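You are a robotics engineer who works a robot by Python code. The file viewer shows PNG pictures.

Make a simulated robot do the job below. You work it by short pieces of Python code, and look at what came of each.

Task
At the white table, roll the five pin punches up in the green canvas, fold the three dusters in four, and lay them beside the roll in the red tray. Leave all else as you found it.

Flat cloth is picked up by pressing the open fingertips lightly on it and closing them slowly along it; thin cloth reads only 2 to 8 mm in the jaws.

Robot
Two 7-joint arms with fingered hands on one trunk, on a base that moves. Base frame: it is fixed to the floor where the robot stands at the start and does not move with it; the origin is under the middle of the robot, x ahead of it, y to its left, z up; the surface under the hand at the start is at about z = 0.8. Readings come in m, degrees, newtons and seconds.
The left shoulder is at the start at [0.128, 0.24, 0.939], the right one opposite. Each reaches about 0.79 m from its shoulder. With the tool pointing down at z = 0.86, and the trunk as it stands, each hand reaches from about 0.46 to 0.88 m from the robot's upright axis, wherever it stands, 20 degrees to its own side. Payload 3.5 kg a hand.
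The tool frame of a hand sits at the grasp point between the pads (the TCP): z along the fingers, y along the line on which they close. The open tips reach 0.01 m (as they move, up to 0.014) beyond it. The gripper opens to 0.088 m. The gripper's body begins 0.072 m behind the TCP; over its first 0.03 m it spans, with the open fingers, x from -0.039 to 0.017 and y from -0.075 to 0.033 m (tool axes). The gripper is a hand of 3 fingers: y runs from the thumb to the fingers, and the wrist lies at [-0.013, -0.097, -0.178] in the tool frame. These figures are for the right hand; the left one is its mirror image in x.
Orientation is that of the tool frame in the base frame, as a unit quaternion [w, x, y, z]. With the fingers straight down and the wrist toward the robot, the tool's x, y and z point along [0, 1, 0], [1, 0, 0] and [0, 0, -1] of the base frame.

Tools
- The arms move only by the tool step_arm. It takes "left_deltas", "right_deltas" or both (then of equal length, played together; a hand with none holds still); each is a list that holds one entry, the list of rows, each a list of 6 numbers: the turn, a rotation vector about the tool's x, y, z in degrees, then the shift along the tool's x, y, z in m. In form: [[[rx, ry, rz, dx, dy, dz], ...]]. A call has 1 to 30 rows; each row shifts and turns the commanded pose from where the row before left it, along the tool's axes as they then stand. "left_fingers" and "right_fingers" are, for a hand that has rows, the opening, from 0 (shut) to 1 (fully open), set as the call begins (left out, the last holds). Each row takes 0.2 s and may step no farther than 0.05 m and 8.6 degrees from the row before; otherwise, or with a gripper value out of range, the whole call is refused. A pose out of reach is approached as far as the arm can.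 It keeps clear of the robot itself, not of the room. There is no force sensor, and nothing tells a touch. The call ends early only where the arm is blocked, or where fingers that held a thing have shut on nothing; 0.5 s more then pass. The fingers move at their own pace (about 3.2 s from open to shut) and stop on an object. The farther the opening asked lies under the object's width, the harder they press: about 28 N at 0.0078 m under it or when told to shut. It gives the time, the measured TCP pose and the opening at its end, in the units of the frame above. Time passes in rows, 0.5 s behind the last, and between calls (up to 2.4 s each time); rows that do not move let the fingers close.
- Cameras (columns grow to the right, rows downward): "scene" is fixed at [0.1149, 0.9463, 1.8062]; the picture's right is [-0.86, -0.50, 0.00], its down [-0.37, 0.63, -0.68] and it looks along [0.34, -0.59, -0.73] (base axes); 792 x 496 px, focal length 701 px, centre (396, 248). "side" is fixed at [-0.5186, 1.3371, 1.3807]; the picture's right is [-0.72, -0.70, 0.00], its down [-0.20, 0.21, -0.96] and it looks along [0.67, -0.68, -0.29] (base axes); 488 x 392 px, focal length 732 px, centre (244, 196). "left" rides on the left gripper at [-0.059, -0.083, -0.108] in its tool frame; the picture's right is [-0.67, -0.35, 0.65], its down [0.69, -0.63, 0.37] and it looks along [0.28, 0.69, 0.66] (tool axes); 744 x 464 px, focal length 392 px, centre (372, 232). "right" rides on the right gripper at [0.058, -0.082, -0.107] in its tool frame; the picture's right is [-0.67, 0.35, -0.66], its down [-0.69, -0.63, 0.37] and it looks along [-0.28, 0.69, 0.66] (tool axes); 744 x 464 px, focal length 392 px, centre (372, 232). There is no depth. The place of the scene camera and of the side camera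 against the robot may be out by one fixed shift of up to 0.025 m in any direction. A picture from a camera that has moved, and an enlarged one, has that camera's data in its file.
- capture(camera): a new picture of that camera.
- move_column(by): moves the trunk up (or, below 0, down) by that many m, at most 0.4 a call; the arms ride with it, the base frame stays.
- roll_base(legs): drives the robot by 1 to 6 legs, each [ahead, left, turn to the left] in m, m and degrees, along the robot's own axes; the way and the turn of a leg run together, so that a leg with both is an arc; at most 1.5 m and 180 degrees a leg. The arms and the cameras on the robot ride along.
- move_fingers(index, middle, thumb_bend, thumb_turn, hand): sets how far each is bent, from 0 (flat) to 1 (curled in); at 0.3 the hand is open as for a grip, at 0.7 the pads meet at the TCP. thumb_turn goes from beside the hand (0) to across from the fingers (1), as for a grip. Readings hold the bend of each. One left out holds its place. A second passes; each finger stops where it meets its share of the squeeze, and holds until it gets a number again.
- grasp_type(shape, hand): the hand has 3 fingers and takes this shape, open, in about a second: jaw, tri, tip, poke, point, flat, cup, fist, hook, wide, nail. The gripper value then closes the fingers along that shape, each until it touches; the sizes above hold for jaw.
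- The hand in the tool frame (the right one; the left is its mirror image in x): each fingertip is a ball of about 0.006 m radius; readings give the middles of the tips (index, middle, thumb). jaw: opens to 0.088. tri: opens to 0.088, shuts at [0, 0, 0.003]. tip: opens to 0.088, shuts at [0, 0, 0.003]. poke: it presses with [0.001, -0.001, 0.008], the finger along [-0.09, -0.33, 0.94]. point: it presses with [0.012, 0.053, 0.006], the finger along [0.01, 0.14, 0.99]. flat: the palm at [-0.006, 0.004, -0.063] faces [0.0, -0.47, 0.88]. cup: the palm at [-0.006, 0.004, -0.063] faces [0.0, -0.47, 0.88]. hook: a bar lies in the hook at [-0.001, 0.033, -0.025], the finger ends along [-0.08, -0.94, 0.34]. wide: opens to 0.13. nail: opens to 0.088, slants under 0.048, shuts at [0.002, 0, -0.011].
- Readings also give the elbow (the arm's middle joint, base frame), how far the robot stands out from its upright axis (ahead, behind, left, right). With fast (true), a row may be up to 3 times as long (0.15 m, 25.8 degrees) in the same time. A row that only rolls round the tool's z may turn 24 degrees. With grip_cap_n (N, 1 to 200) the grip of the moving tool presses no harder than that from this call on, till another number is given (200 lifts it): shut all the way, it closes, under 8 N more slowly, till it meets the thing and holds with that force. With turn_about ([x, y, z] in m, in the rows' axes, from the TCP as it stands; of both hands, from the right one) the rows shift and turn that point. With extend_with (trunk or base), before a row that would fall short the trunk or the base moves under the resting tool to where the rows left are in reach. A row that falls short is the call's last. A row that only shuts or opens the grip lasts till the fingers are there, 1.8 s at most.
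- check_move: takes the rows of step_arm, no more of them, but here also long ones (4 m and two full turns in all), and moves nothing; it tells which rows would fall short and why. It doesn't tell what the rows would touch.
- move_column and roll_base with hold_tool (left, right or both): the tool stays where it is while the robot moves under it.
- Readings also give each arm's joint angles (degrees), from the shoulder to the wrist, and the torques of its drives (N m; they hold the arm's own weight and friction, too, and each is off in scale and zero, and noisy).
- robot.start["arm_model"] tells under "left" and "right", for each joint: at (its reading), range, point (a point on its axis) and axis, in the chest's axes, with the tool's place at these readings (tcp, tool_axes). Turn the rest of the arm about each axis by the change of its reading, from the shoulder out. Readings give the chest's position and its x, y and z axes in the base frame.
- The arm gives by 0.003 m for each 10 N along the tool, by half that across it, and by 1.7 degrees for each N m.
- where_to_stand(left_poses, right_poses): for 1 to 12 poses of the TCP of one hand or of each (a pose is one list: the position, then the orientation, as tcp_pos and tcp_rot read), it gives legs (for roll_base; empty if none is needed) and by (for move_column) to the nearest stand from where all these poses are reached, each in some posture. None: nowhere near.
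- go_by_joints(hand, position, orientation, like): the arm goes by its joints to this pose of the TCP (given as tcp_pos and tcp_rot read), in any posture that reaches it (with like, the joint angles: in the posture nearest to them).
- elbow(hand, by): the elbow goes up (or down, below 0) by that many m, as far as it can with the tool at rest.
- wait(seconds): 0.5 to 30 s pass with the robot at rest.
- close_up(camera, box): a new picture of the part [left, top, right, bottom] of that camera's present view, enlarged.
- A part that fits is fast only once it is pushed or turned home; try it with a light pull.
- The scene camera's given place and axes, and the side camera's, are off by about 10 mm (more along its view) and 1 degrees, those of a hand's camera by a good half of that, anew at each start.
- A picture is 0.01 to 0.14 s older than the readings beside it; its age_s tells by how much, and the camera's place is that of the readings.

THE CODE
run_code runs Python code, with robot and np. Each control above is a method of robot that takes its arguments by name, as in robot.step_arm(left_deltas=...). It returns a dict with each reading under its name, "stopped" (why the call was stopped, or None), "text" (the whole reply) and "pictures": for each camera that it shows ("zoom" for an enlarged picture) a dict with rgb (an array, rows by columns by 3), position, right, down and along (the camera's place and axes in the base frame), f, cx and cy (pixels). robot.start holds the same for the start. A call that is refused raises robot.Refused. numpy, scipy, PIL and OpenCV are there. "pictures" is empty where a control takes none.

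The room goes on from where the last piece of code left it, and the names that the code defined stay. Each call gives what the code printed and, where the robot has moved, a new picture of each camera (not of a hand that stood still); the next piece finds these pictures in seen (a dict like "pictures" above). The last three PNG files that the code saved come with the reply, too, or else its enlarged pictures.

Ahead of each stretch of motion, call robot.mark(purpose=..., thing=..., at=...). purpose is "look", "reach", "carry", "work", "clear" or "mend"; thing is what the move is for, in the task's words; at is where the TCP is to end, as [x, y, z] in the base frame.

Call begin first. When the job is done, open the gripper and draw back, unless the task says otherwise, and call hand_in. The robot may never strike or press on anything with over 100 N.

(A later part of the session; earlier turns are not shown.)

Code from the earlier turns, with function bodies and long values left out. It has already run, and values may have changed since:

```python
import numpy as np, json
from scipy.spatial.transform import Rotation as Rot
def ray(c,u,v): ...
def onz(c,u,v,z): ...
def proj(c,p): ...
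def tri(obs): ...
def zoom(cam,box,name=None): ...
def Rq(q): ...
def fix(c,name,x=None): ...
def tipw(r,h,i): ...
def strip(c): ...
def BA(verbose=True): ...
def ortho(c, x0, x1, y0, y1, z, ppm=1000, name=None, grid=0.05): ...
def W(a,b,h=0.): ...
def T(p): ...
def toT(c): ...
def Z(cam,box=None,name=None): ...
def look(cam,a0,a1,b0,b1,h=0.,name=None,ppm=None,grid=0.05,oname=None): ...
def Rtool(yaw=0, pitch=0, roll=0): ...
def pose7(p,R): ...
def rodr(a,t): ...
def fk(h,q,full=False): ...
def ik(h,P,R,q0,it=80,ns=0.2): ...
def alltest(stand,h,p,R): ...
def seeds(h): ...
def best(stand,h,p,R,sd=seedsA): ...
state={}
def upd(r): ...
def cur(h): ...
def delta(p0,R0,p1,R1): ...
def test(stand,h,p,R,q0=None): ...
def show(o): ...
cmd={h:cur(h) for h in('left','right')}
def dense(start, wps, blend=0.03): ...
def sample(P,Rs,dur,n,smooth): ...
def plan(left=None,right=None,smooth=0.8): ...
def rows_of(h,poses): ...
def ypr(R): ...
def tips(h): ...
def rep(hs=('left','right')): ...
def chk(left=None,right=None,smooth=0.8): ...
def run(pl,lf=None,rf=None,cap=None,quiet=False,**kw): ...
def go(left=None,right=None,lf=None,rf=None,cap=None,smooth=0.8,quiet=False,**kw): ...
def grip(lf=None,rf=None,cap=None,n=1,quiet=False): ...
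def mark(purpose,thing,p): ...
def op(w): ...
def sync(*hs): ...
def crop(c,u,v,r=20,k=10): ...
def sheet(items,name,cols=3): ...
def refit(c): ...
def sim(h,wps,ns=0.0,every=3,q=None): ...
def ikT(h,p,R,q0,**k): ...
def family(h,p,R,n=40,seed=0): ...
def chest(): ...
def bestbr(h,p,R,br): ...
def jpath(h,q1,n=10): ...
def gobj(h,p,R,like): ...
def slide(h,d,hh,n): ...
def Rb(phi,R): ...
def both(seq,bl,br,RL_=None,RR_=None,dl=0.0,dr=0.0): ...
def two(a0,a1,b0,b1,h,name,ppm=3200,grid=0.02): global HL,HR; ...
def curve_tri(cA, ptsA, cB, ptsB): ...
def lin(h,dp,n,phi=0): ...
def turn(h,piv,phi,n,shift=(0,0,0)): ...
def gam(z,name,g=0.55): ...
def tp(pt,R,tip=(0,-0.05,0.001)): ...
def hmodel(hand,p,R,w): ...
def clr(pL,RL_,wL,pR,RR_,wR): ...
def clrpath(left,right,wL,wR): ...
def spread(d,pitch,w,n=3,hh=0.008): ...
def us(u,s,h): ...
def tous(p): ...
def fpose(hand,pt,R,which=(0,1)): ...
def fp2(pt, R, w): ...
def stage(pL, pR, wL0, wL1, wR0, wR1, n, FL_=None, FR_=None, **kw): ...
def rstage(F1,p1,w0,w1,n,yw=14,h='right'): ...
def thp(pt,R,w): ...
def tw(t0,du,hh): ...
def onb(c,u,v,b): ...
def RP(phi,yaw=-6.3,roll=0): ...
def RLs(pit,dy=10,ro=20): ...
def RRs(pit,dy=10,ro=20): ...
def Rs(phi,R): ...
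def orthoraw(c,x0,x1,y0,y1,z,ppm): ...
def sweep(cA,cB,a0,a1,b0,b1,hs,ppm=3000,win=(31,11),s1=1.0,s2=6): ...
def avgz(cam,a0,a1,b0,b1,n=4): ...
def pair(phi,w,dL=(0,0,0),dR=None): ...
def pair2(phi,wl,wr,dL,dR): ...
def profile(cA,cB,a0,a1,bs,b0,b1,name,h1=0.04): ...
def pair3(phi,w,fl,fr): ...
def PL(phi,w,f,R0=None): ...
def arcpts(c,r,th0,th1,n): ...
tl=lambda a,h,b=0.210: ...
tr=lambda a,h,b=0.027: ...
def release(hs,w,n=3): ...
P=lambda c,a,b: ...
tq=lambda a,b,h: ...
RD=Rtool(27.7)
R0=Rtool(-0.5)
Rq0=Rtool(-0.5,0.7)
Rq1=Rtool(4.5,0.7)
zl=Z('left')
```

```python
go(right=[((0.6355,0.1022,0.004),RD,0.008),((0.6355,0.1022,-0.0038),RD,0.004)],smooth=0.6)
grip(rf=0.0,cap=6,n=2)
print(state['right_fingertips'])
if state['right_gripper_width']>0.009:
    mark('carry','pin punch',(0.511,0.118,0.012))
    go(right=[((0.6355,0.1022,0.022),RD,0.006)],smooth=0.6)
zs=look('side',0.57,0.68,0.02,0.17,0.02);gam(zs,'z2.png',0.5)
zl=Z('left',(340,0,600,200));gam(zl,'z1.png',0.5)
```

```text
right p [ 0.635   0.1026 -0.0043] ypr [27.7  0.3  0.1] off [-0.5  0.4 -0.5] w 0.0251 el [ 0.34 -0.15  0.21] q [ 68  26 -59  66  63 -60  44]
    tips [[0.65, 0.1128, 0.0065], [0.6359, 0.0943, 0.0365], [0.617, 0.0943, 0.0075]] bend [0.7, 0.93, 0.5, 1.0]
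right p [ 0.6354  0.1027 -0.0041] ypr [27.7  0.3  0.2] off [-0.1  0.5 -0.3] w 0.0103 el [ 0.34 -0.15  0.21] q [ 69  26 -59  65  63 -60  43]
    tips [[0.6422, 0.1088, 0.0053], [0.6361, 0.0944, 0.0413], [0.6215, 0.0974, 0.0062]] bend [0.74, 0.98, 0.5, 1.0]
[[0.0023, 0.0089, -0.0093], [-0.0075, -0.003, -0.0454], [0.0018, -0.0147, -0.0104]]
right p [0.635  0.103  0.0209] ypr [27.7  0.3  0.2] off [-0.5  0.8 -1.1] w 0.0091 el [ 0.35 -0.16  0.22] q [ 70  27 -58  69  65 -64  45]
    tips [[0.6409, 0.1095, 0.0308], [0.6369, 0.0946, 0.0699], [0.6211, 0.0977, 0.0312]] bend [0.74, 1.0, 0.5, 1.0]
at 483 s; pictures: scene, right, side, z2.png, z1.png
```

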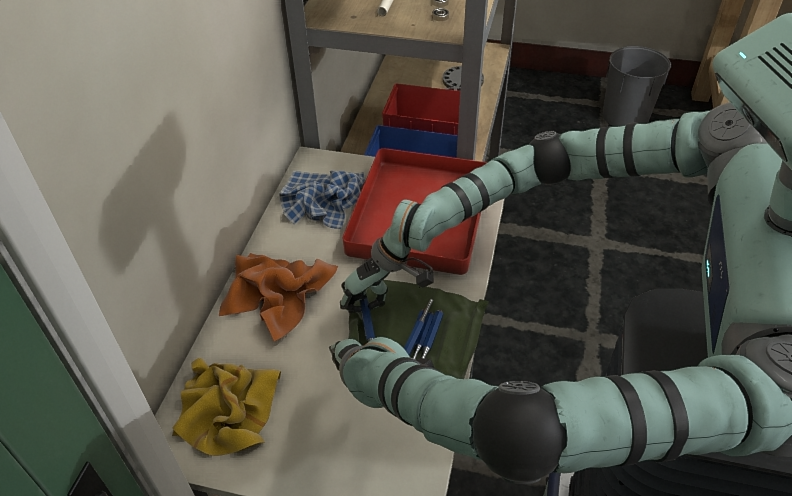

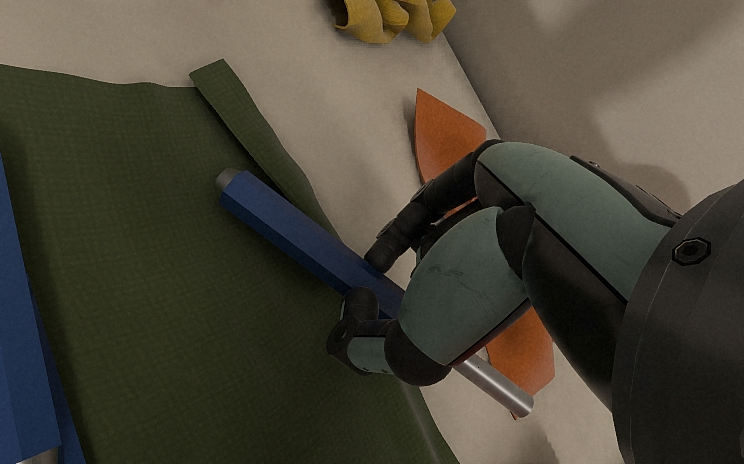

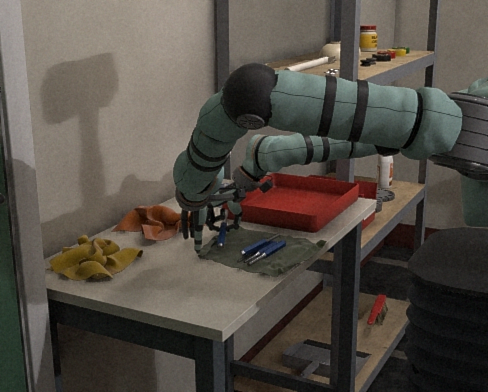

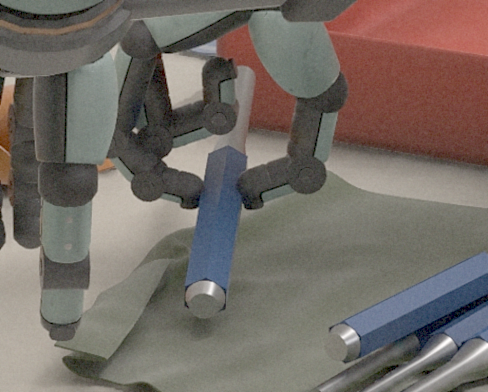

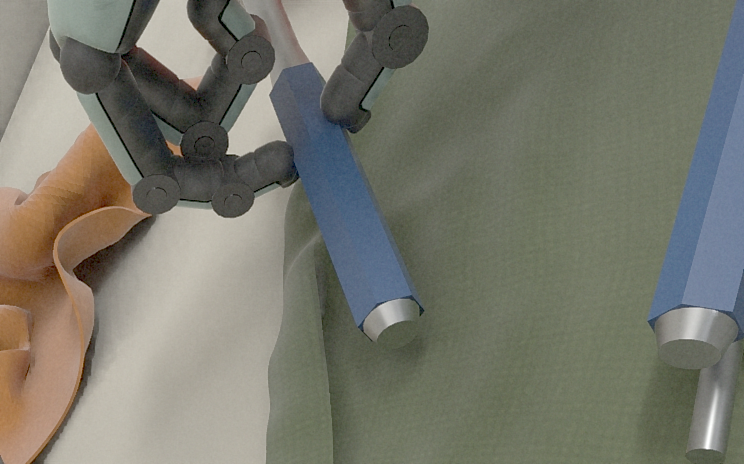

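```python
zr=Z('right')
Dh,e1=tri([(zs,203,300),(zl,398,334)]);print('D head',Dh,e1)
zsb=look('side',0.49,0.56,0.05,0.21,0.005);gam(zsb,'z2.png',0.5)
zrb=Z('right',(470,360,560,430));gam(zrb,'z1.png',0.6)
print('Tp head',tri([(zs,341,345),(zl,692,351)]))
zsc=look('scene',0.48,0.70,0.0,0.16,0.01);gam(zsc,'z3.png',0.6)
```

```text
D head [0.6018 0.1668 0.0168] [0.0013 0.0013]
Tp head (array([0.5378, 0.1905, 0.0209]), array([0.0003, 0.0003]))
at 483 s; pictures: z2.png, z1.png, z3.png
```

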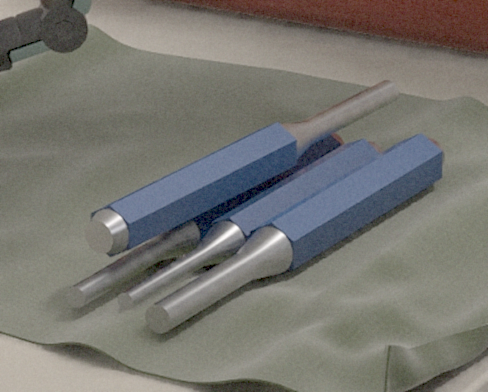

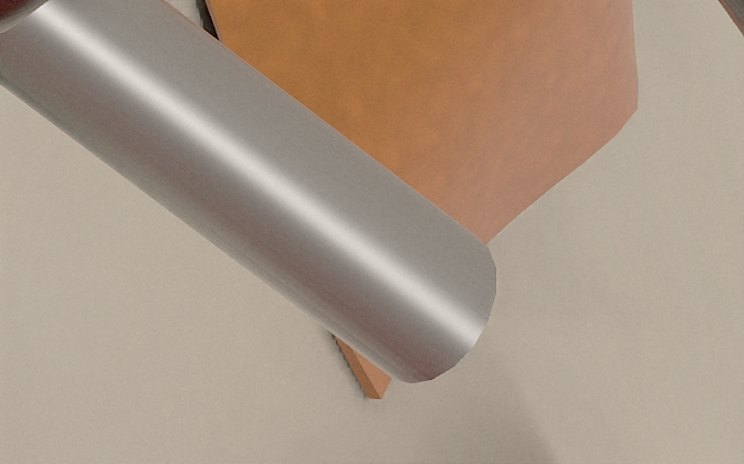

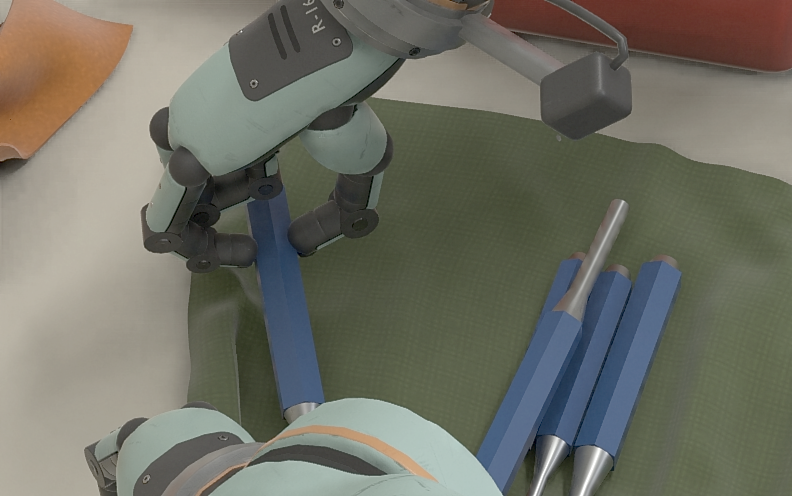

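```python
print('Tp tip',tri([(zsb,392,89),(zsc,619,205)]),'P3 head',tri([(zsb,432,146),(zsc,664,263)]),'P3 tip',onb(zsb,159,319,0.2045),'P5 head',tri([(zsb,370,149),(zsc,617,272)]))
p,R=cur('right');t=tips('right');g=(t[0]+t[2])/2
u=(Dh-g);Lh=np.linalg.norm(u);u/=Lh;y=t[0]-t[2];y=R[:,1]-u*(R[:,1]@u);y/=np.linalg.norm(y)
F0=np.array([u,y,np.cross(u,y)]).T;print(g,u,Lh)
def Dpose(g1,yaw,pit,tilt=0):
    c,s=np.cos(np.radians(yaw)),np.sin(np.radians(yaw));u1=np.array([-s,c,np.tan(np.radians(tilt))]);u1/=np.linalg.norm(u1);f=np.array([c,s,0]);y1=f*np.cos(np.radians(pit))+np.array([0,0,1])*np.sin(np.radians(pit));y1-=u1*(y1@u1);y1/=np.linalg.norm(y1)
    M=np.array([u1,y1,np.cross(u1,y1)]).T@F0.T
    return np.array(g1)+M@(p-g),M@R
A=Dpose((0.615,0.106,0.05),20,3,-6);B=Dpose((0.53,0.118,0.055),-2,17);C=Dpose((0.5085,0.120,0.040),-4.5,20)
print(ypr(C[1]),C[0])
wr=[(*A,0.01),(*B,0.015),(*C,0.008)]
print(clrpath(None,wr,0.05,0.02));chk(right=wr)
go(right=wr)
zs=look('side',0.47,0.56,0.05,0.21,0.015);gam(zs,'z2.png',0.5)
zl=Z('left');zl=look('left',0.49,0.56,0.12,0.21,0.012);gam(zl,'z1.png',0.5)
```

```text
Tp tip (array([0.5207, 0.0489, 0.0192]), array([0.0005, 0.0005])) P3 head (array([0.5013, 0.0632, 0.0097]), array([0.0005, 0.0005])) P3 tip [0.5146 0.2045 0.0058] P5 head (array([0.5169, 0.0705, 0.0087]), array([0.0001, 0.0001]))
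[0.631  0.1036 0.031 ] [-0.4111  0.8893 -0.2003] 0.07100197539036701
[-1.5 20.  10.8] [0.515  0.1194 0.0313]
(np.float64(0.106), 5, 6)
13 rows: every row is in reach
right fingertips at the last pose, as now bent (base frame): [[0.464, 0.26, 0.843], [0.448, 0.237, 0.874], [0.443, 0.254, 0.836]]
right p [0.5144 0.1202 0.0303] ypr [-1.7 20.1 11. ] off [-0.7  0.8 -1. ] w 0.0087 el [ 0.27 -0.19  0.12] q [ 46  27 -56 110  21 -92 106]
    tips [[0.5187, 0.1211, 0.0427], [0.496, 0.1033, 0.0733], [0.4969, 0.1205, 0.0352]] bend [0.74, 1.0, 0.5, 1.0]
at 486 s; pictures: scene, right, side, z2.png, z1.png
```

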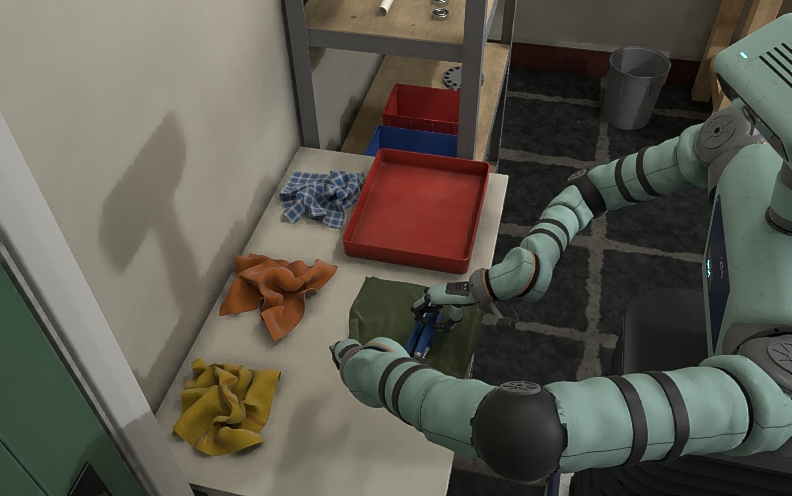

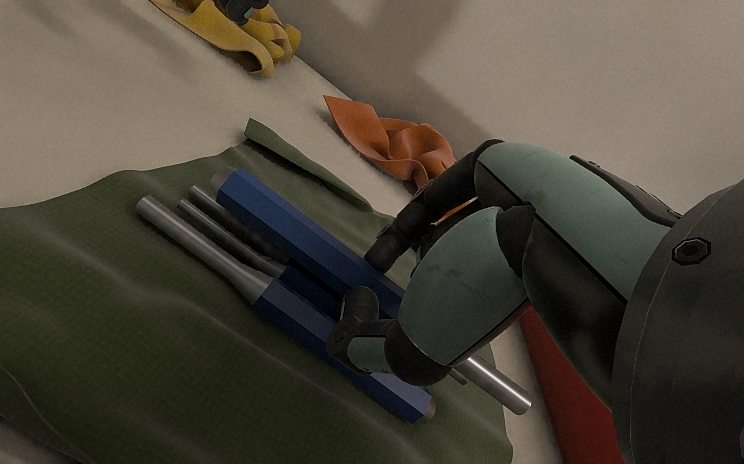

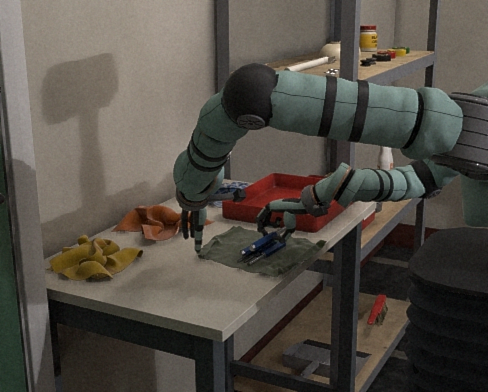

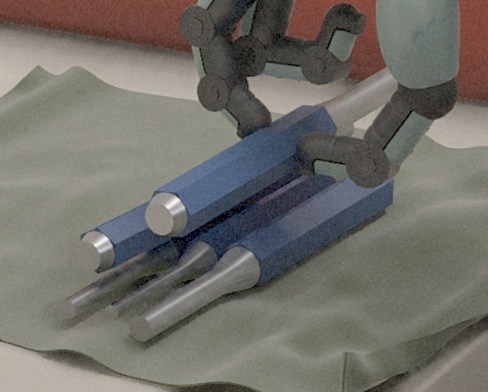

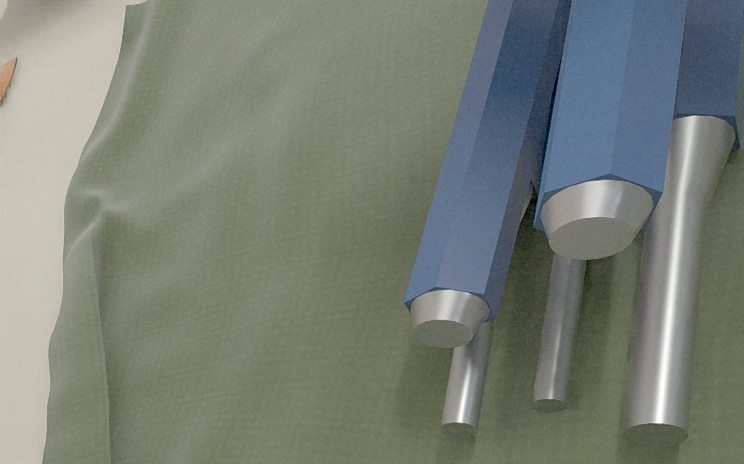

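```python
print('D head',tri([(zs,160,217),(zl,594,238)]),'P3 tip',tri([(zs,141,329),(zl,656,435)]),'Tp head',tri([(zs,92,253),(zl,443,333)]))
t=tips('right');print((t[0]+t[2])/2)
```

```text
D head (array([0.5139, 0.1919, 0.0376]), array([0.0008, 0.0008])) P3 tip (array([0.5111, 0.2094, 0.0084]), array([0.0009, 0.0009])) Tp head (array([0.5381, 0.1912, 0.0213]), array([0.0002, 0.0002]))
[0.5078 0.1208 0.0389]
at 486 s; pictures: none, as the robot has not moved
```

```python
p1,R1=cmd['right']
go(right=[(p1+[0.0012,-0.0005,-0.0130],R1,0.004)],smooth=0.6)
zs=look('side',0.47,0.56,0.05,0.21,0.015);gam(zs,'z1.png',0.5)
mark('clear','pin punch',(0.512,0.12,0.05))
p2=cmd['right'][0]
try: run({'right':[(p2+[-0.0008,0,0.0003],R1),(p2+[-0.0016,0,0.0008],R1),(p2+[-0.0016,0,0.0008],R1)]},rf=op(0.021))
except RuntimeError as e: print(e)
zs=look('side',0.47,0.56,0.05,0.21,0.015);gam(zs,'z2.png',0.5)
```

```text
right p [0.5155 0.1197 0.0174] ypr [-1.7 20.1 11. ] off [-0.8  0.9 -0.9] w 0.0087 el [ 0.26 -0.19  0.12] q [ 45  27 -57 108  19 -90 107]
    tips [[0.5198, 0.1207, 0.0298], [0.4971, 0.1029, 0.0604], [0.498, 0.1201, 0.0223]] bend [0.74, 1.0, 0.5, 1.0]
right p [0.5143 0.1194 0.0184] ypr [-1.7 20.1 11. ] off [-0.3  0.6 -0.7] w 0.0201 el [ 0.26 -0.19  0.12] q [ 45  27 -57 109  19 -90 107]
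    tips [[0.5259, 0.1191, 0.0336], [0.4981, 0.1047, 0.0526], [0.4944, 0.1199, 0.0235]] bend [0.71, 0.93, 0.5, 1.0]
at 489 s; pictures: scene, right, side, z1.png, z2.png
```

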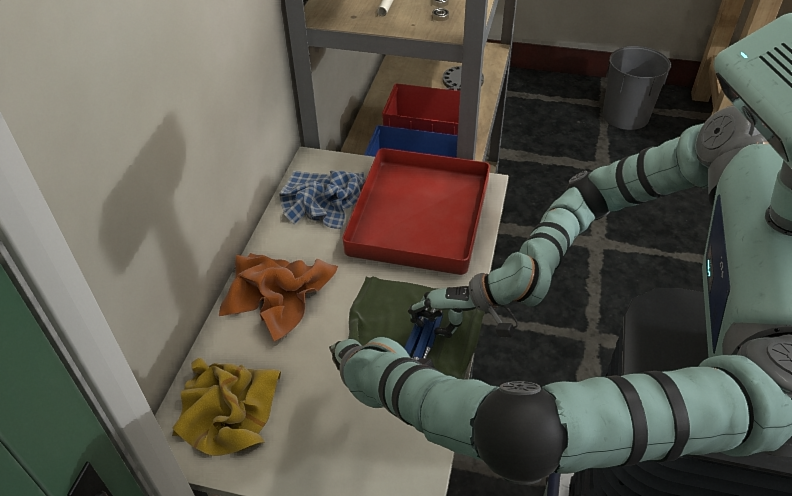

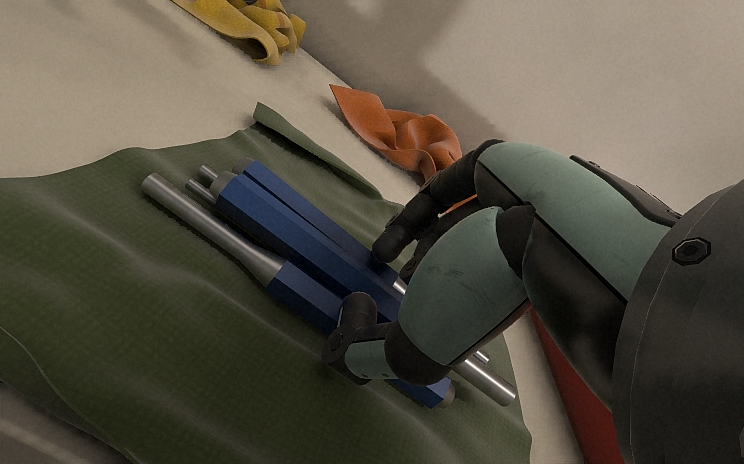

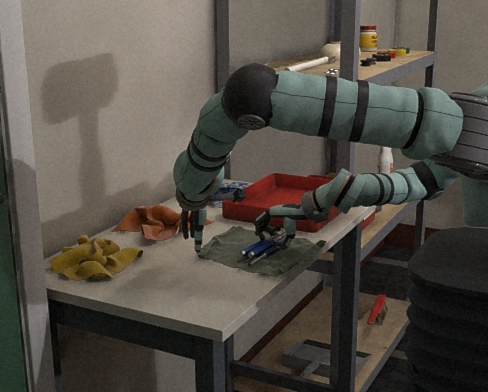

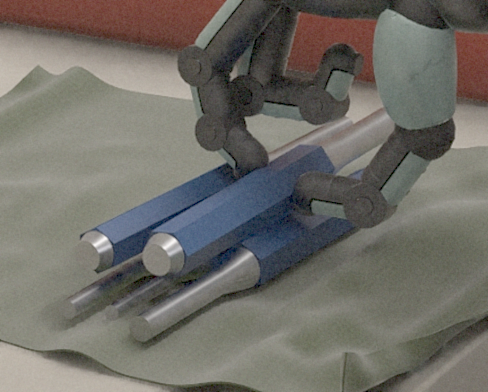

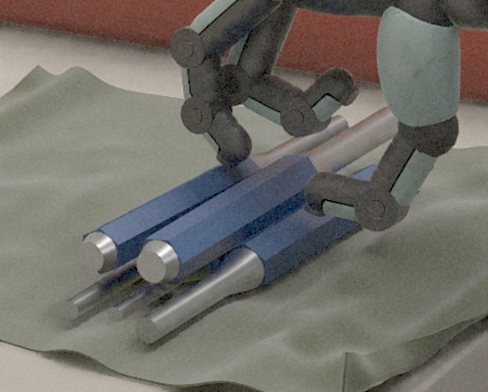

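```python
p2,R1=cmd['right']
RLn=Rtool(-19,-0.7);RRn=Rtool(13,-0.7)
go(right=[(p2+[-0.002,0,0.012],R1,0.005),(p2+[-0.008,-0.004,0.035],Rtool(2,15,8),0.012),((0.465,0.065,0.06),Rtool(11,3,2),0.02)],quiet=True)
mark('reach','green canvas near flap',(0.442,0.055,0.008))
r=upd(robot.grasp_type(shape='jaw',hand='right'))
go(right=[((0.452,0.056,0.056),RRn,0.003),((0.448,0.054,0.052),RRn,0.001)],rf=op(0.034),cap=12,quiet=True)
gobj('left',(0.455,0.195,0.055),RLn,[78,48,-80,117,62,-83,104])
rep(['right'])
two(0.39,0.57,-0.02,0.26,0.002,'o1.png',2800)
zs=look('side',0.41,0.55,0.0,0.25,0.0);gam(zs,'z2.png',0.5)
z3=look('scene',0.47,0.68,0.0,0.24,0.01);gam(z3,'z3.png',0.6)
```

```text
None
left p [0.4549 0.1944 0.0546] ypr [-19.   -0.7  -0.1] off [-0.1 -0.6 -0.4] w 0.0494 el [0.33 0.52 0.29] q [ 76  50 -79 122  62 -85 103]
    tips [[0.4824, 0.1794, 0.0507], [0.4866, 0.1925, 0.0504], [0.4244, 0.2045, 0.0524]] bend [0.47, 0.47, 0.48, 1.0]
right p [0.4475 0.0543 0.0509] ypr [12.8 -0.6  0.3] off [-0.5  0.3 -1.1] w 0.0353 el [ 0.27 -0.24  0.15] q [  48   38  -48  124   61 -110   95]
    tips [[0.4679, 0.0636, 0.047], [0.4712, 0.0509, 0.0481], [0.4245, 0.0484, 0.0495]] bend [0.55, 0.55, 0.53, 1.0]
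at 498 s; pictures: scene, right, left, side, o1.png, z2.png, z3.png
```

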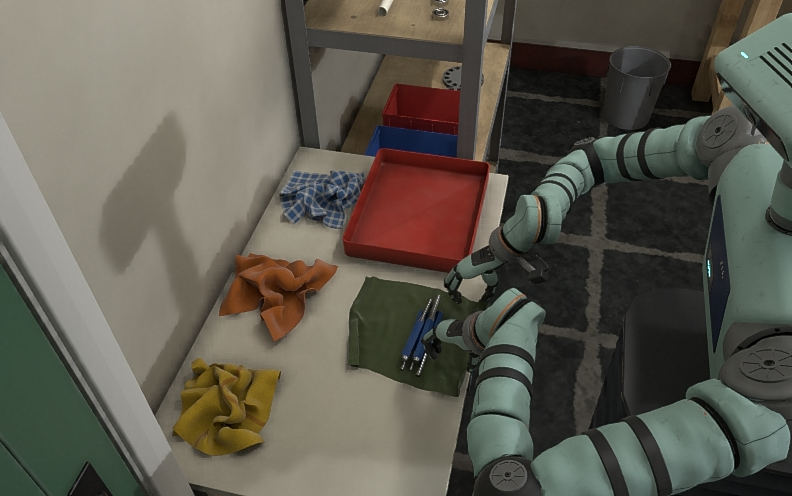

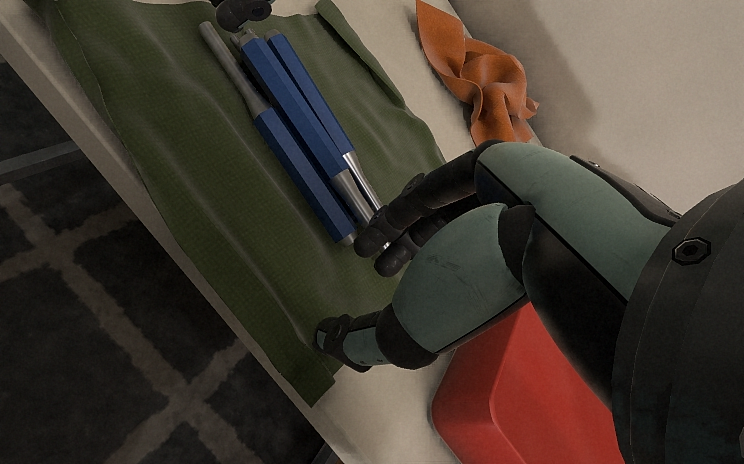

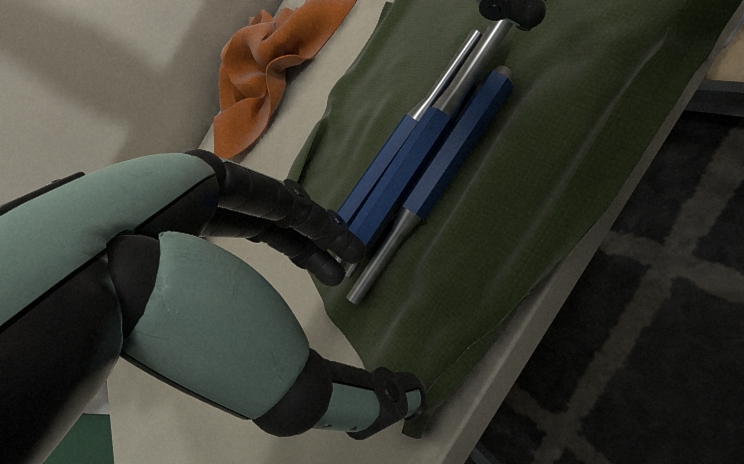

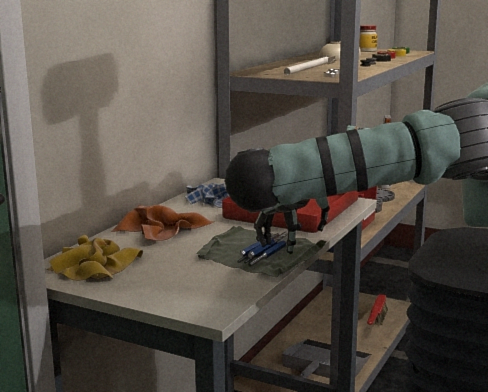

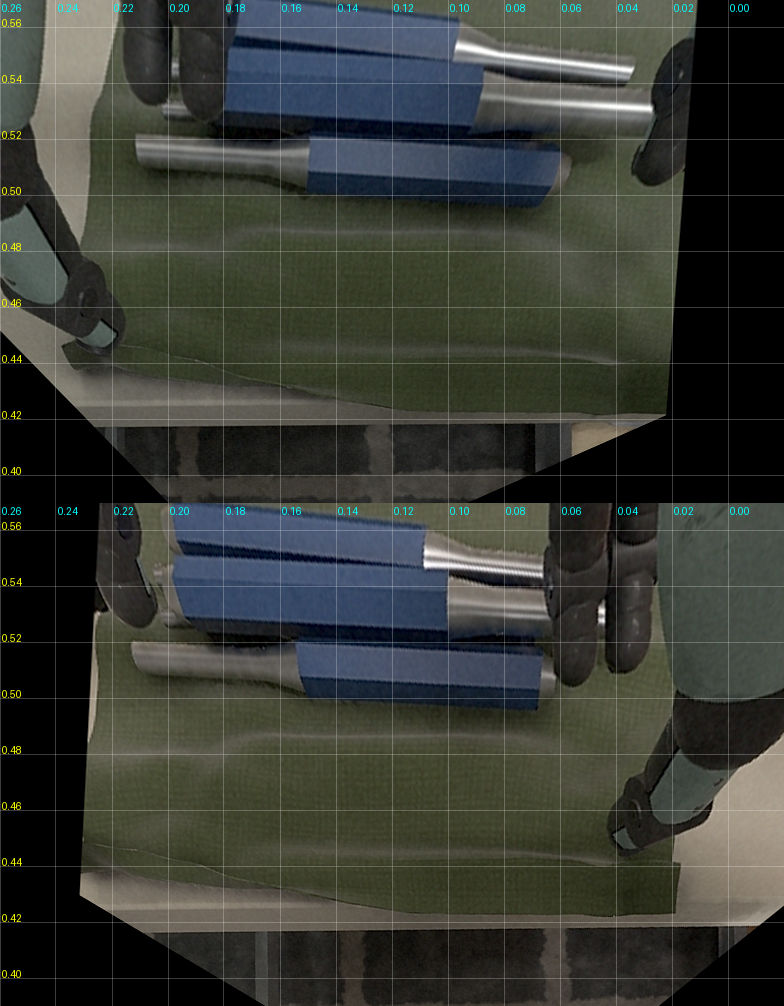

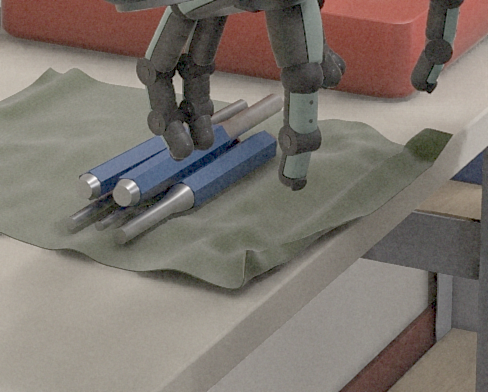

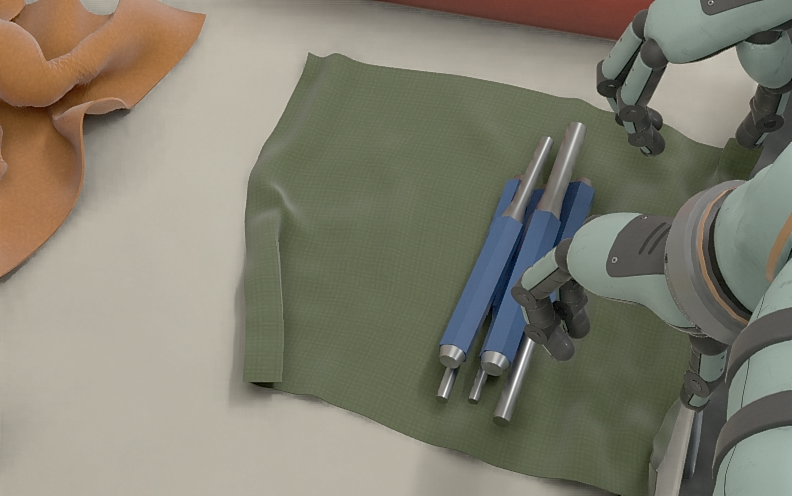

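```python
RLd=Rtool(-19,3.5);RRd=Rtool(13,3.5)
pl0=np.array([0.4325,0.197,0.0068]);pr0=np.array([0.4310,0.050,0.0078])
print(clr(pl0,RLd,0.03,pr0,RRd,0.03))
go([((0.436,0.197,0.03),RLd,0.008),(pl0,RLd,0.006)],[((0.434,0.050,0.03),RRd,0.008),(pr0,RRd,0.006)],lf=op(0.031),rf=op(0.031),cap=12)
def slide2(h,d,hh,n,R1,hold=3):
    p,R=cmd[h];y=R[:,1].copy();y[2]=0;y/=np.linalg.norm(y);out=[]
    for i in range(n+hold):
        s=min(1,(i+1)/n);k=min(1,(i+1)/2.5)
        Rk=Rot.from_rotvec(k*Rot.from_matrix(R1@R.T).as_rotvec()).as_matrix()@R
        out.append((np.r_[(p+y*d*s)[:2],p[2]+(hh-p[2])*k],Rk))
    return out
try: run({'left':slide2('left',0.014,0.0078,6,RLn),'right':slide2('right',0.014,0.0088,6,RRn)},lf=0,rf=0,cap=7)
except RuntimeError as e: print(e)
zs=look('side',0.41,0.50,0.0,0.25,0.0);gam(zs,'z2.png',0.5)
```

```text
(np.float64(0.04), 12, 12)
left p [0.4322 0.1968 0.0085] ypr [-19.    3.4  -0.1] off [-0.3 -0.2  1.7] w 0.0308 el [0.31 0.52 0.24] q [ 68  48 -82 124  46 -85 108]
    tips [[0.4514, 0.1856, 0.0066], [0.4551, 0.198, 0.007], [0.411, 0.2041, 0.0058]] bend [0.56, 0.56, 0.56, 1.0]
right p [0.4302 0.0503 0.0079] ypr [12.8  3.5  0.1] off [-0.8  0.3  0.1] w 0.0296 el [ 0.24 -0.26  0.13] q [  40   39  -53  125   45 -101   92]
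    tips [[0.4492, 0.0596, 0.006], [0.4524, 0.0464, 0.0062], [0.4091, 0.0456, 0.0046]] bend [0.56, 0.56, 0.57, 1.0]
left p [0.4459 0.1923 0.0104] ypr [-19.   -0.6   0.2] off [ 0.1 -0.1  2.6] w 0.0 el [0.33 0.51 0.25] q [ 71  47 -81 119  54 -83 104]
    tips [[0.4484, 0.1864, 0.0058], [0.4492, 0.2004, 0.0062], [0.4405, 0.1939, 0.0076]] bend [0.69, 0.71, 0.7, 1.0]
right p [0.4438 0.0533 0.0092] ypr [12.8 -0.5  0.1] off [-0.8  0.2  0.4] w 0.0 el [ 0.25 -0.25  0.14] q [  44   38  -52  121   52 -103   91]
    tips [[0.4448, 0.0589, 0.0067], [0.4466, 0.0448, 0.0058], [0.4349, 0.0508, 0.0066]] bend [0.7, 0.71, 0.68, 1.0]
at 503 s; pictures: scene, right, left, side, z2.png
```

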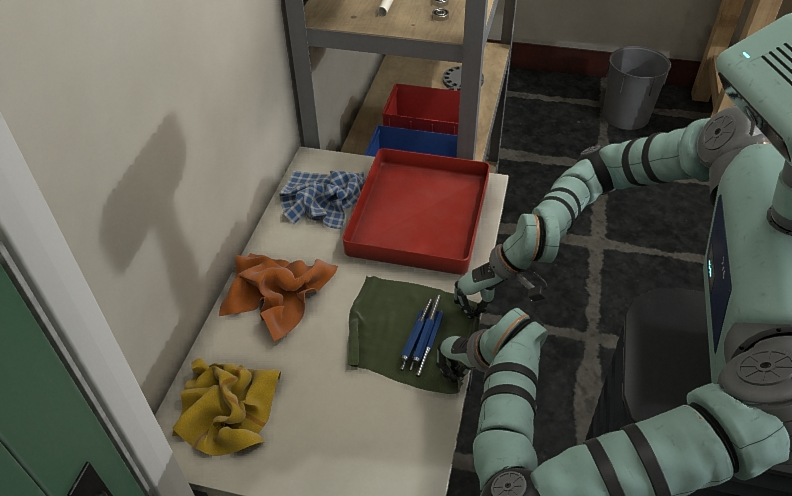

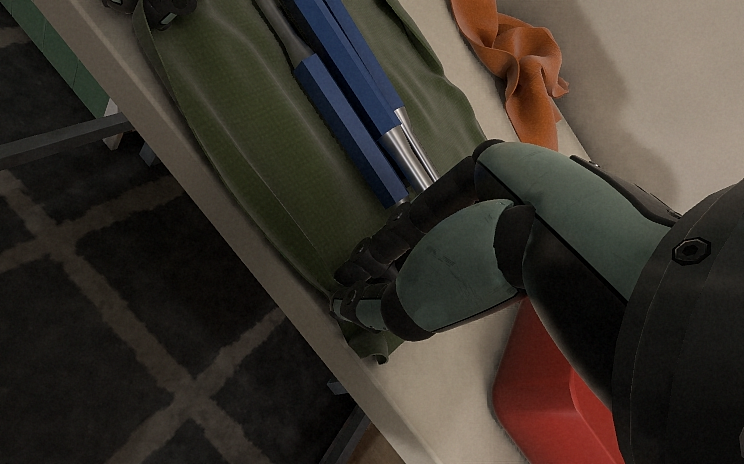

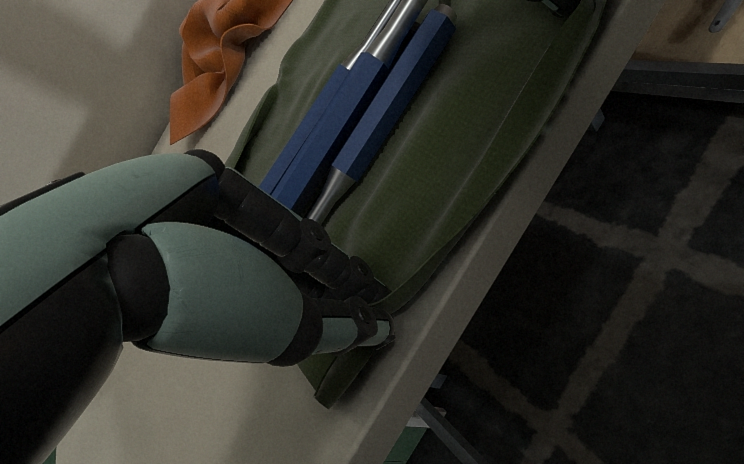

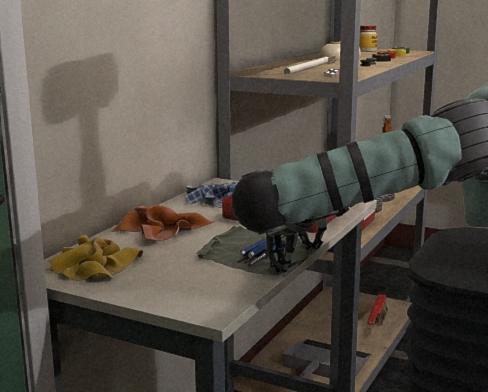

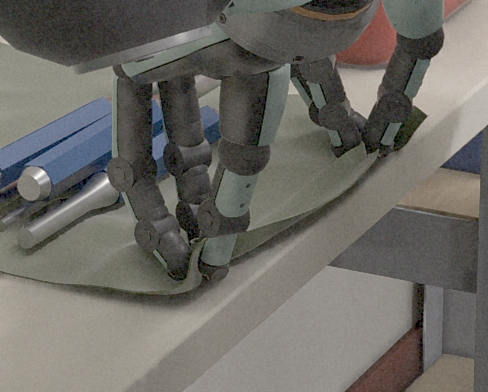

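```python
pa=[(0.447,0.020),(0.465,0.043),(0.492,0.055)]
wl=[((a+0.004*i/2,0.192,h),RLn,0.008) for i,(a,h) in enumerate(pa)]
wr=[((a-0.003-0.002*i/2,0.053,h),RRn,0.008) for i,(a,h) in enumerate(pa)]
mark('work','green canvas near flap',(0.522,0.053,0.038))
go(wl,wr)
zs=look('side',0.46,0.55,0.0,0.25,0.025);gam(zs,'z2.png',0.5)
z3=look('scene',0.45,0.58,0.0,0.24,0.02);gam(z3,'z3.png',0.6)
```

```text
left p [0.4967 0.1923 0.0552] ypr [-19.   -0.8   0.1] off [0.7 0.3 0.2] w 0.0 el [0.34 0.51 0.29] q [ 78  48 -78 113  64 -79  95]
    tips [[0.4972, 0.1872, 0.0514], [0.4995, 0.2013, 0.0511], [0.4921, 0.1952, 0.051]] bend [0.7, 0.71, 0.7, 1.0]
right p [0.4866 0.0529 0.0539] ypr [12.8 -0.5  0.1] off [-0.4 -0.1 -1.1] w 0.0 el [ 0.28 -0.24  0.16] q [  50   38  -47  116   61 -105   88]
    tips [[0.4876, 0.0585, 0.0514], [0.4898, 0.0433, 0.0497], [0.4792, 0.0515, 0.0519]] bend [0.7, 0.71, 0.69, 1.0]
at 506 s; pictures: scene, right, left, side, z2.png, z3.png
```

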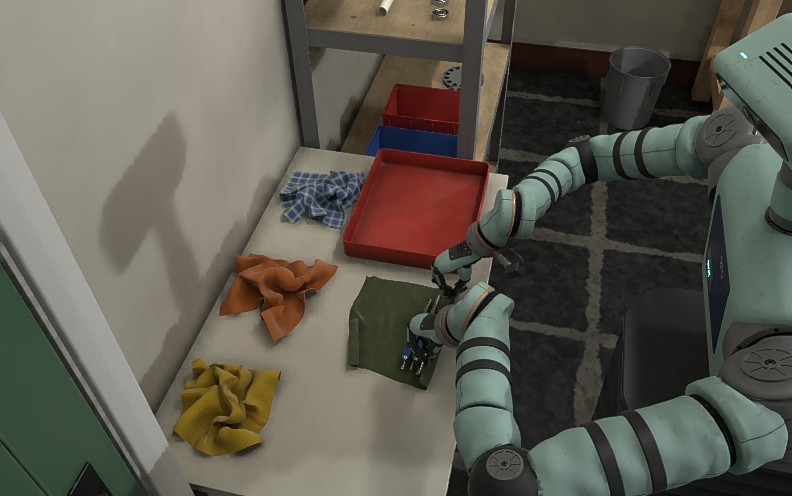

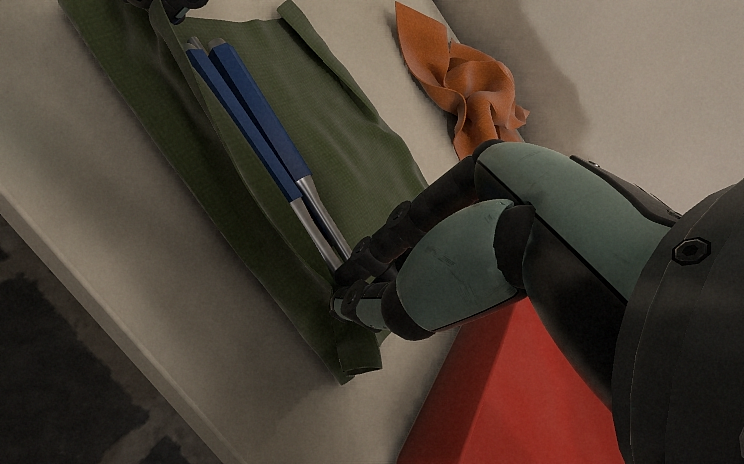

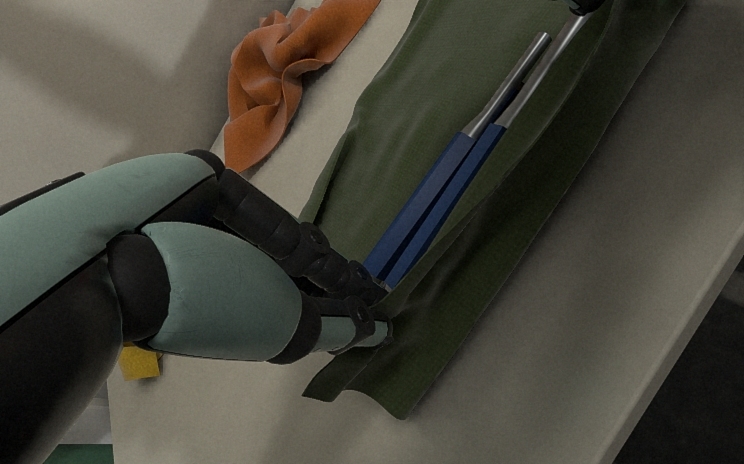

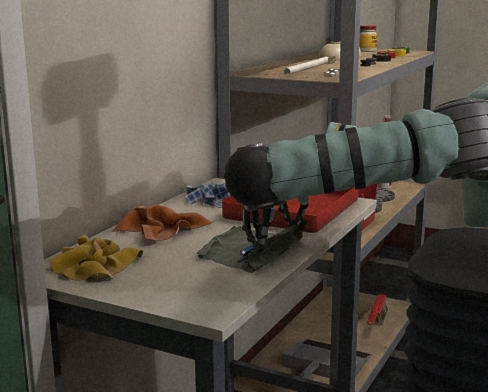

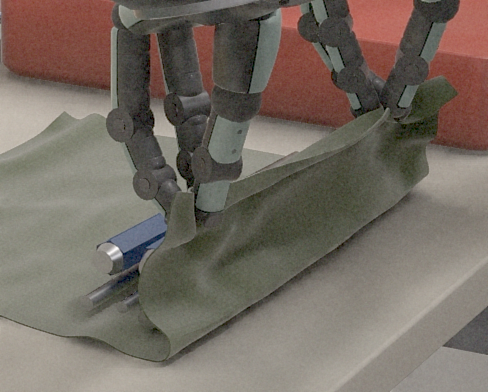

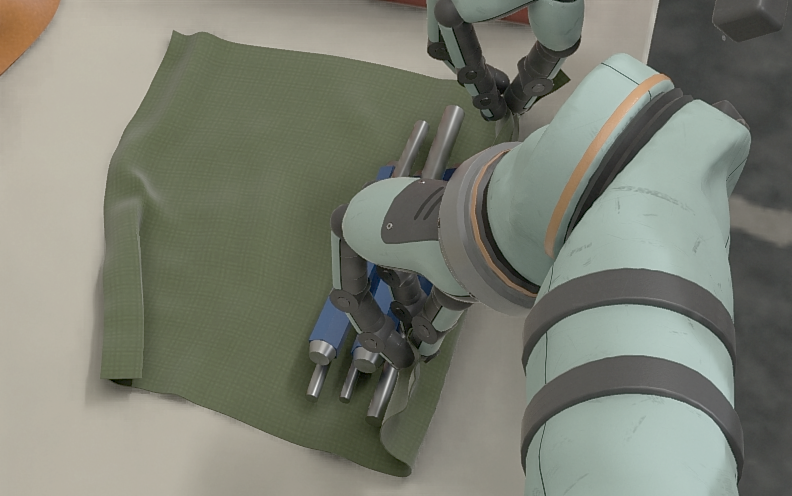

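```python
wl=[((0.520,0.192,0.052),Rb(10,RLn),0.007),((0.539,0.192,0.041),Rb(24,RLn),0.006)]
wr=[((0.509,0.053,0.052),Rb(10,RRn),0.007),((0.525,0.053,0.040),Rb(24,RRn),0.006)]
print(clrpath(wl,wr,0.0,0.0))
go(wl,wr)
zs=look('side',0.48,0.57,0.0,0.25,0.012);gam(zs,'z2.png',0.5)
two(0.46,0.60,-0.02,0.26,0.012,'o1.png',3000)
```

```text
(np.float64(0.028), 12, 12)
left p [0.5394 0.1918 0.041 ] ypr [-20.8 -23.2  -8.1] off [ 0.4 -0.2 -0. ] w 0.0 el [0.36 0.46 0.29] q [ 82  39 -76  81 100 -77  65]
    tips [[0.5384, 0.1868, 0.0373], [0.5404, 0.2008, 0.0361], [0.5345, 0.1943, 0.0396]] bend [0.69, 0.71, 0.7, 1.0]
right p [0.5237 0.053  0.0388] ypr [ 14.4 -24.1   6. ] off [-1.3  0.  -1.2] w 0.0 el [ 0.33 -0.2   0.2 ] q [  62   32  -45   87   89 -107   76]
    tips [[0.5235, 0.0586, 0.0361], [0.5249, 0.0434, 0.0336], [0.5161, 0.0515, 0.04]] bend [0.7, 0.72, 0.69, 1.0]
at 508 s; pictures: scene, right, left, side, z2.png, o1.png
```

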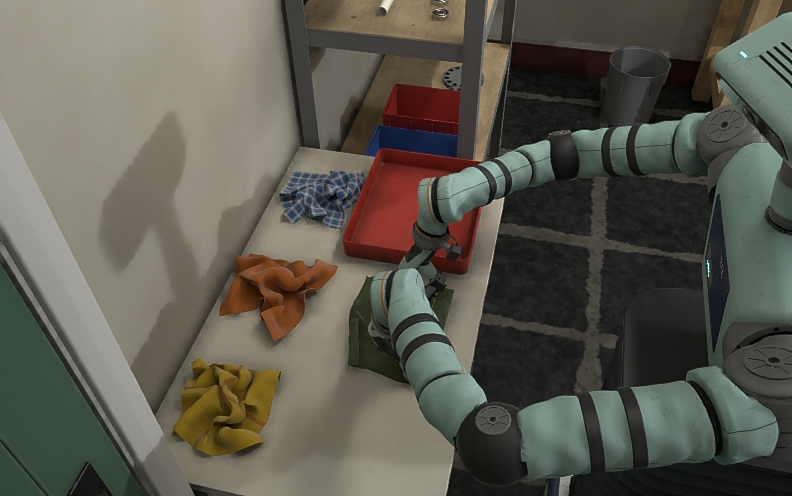

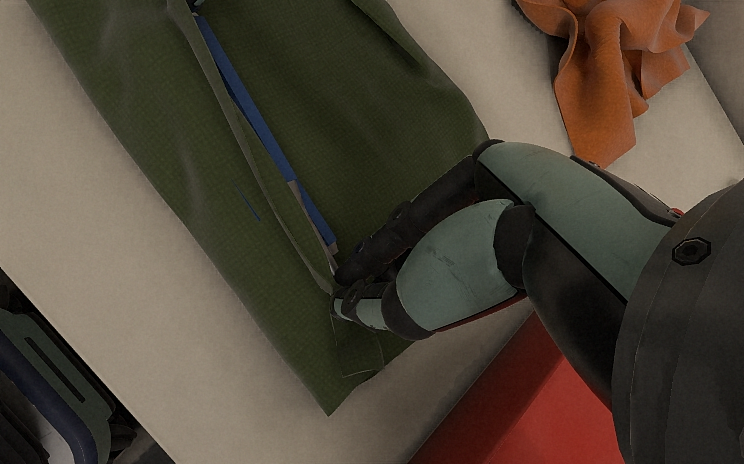

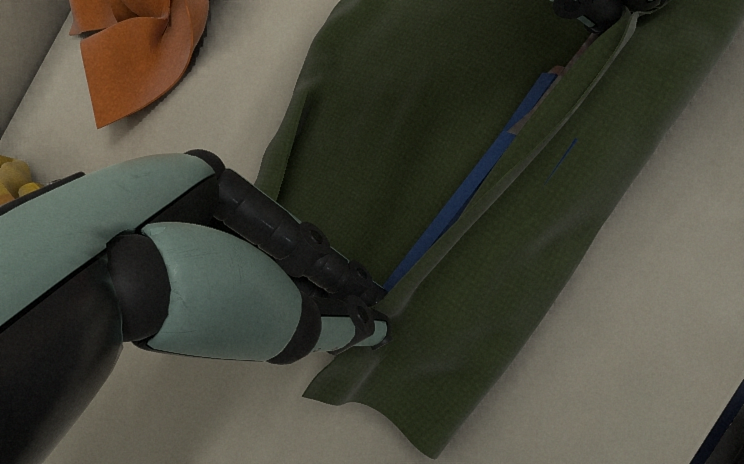

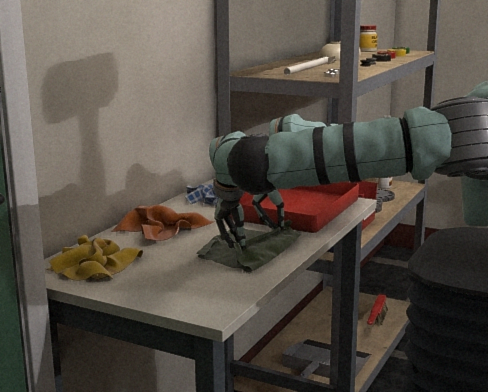

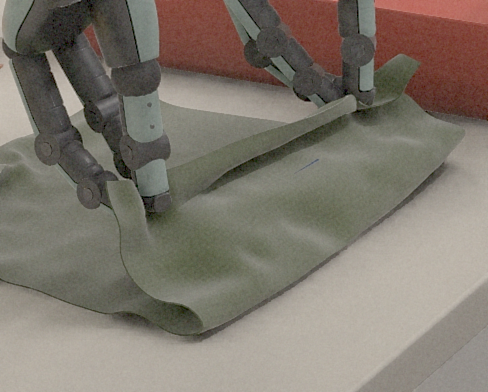

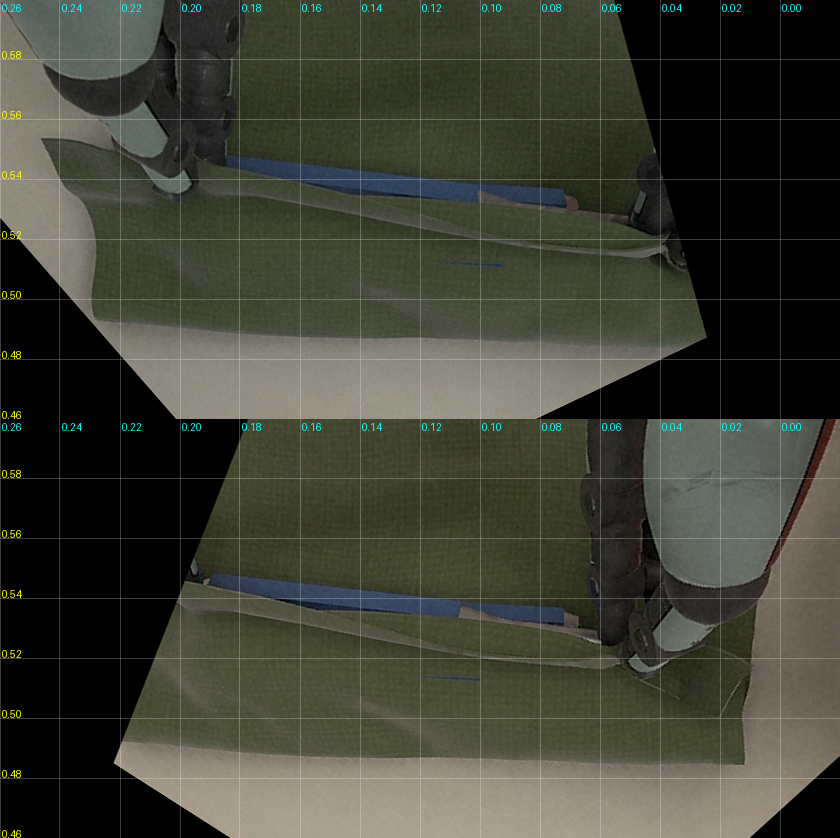

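```python
pL,RL_=cmd['left'];pR,RR_=cmd['right']
go([(pL+[0.007,0,-0.002],RL_,0.004)],[(pR+[0.010,0,-0.002],RR_,0.004)],quiet=True)
def open_thumb_still(hs,w,dphi=0,extra=(0,0,0),n=None):
    n=n or int(np.ceil(w/0.0055));pl={}
    for h in hs:
        p,R=cmd[h];t0=p+R@np.array([0,-0.0062,0.0032]);pl[h]=[]
        for i in range(n):
            s=(i+1)/n;Ri=Rb(dphi*s,R);pl[h].append((np.array(thp(t0+np.array(extra)*s,Ri,w*s)),Ri))
    kw={('lf' if h=='left' else 'rf'):op(w) for h in hs}
    try: run(pl,**kw)
    except RuntimeError as e: print(e)
mark('clear','green canvas near flap',pR)
open_thumb_still(('left','right'),0.030,-30,(-0.002,0,0))
zs=look('side',0.48,0.57,0.0,0.25,0.012);gam(zs,'z2.png',0.5)
two(0.46,0.60,-0.02,0.26,0.022,'o1.png',3000)
```

```text
left p [0.5574 0.187  0.044 ] ypr [-19.1   4.9   1.7] off [ 0.4 -0.1  0.4] w 0.0274 el [0.34 0.49 0.28] q [ 77  44 -78 101  55 -70  88]
    tips [[0.5761, 0.1757, 0.043], [0.5804, 0.1888, 0.042], [0.536, 0.1941, 0.0388]] bend [0.57, 0.56, 0.57, 1.0]
right p [0.5452 0.0556 0.0419] ypr [13.1  4.8 -1. ] off [-1.3 -0.8 -0.8] w 0.0312 el [ 0.29 -0.22  0.16] q [ 52  35 -47 105  51 -92  78]
    tips [[0.565, 0.0654, 0.0397], [0.5678, 0.0523, 0.0412], [0.5245, 0.0509, 0.0375]] bend [0.56, 0.56, 0.55, 1.0]
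at 511 s; pictures: scene, right, left, side, z2.png, o1.png
```

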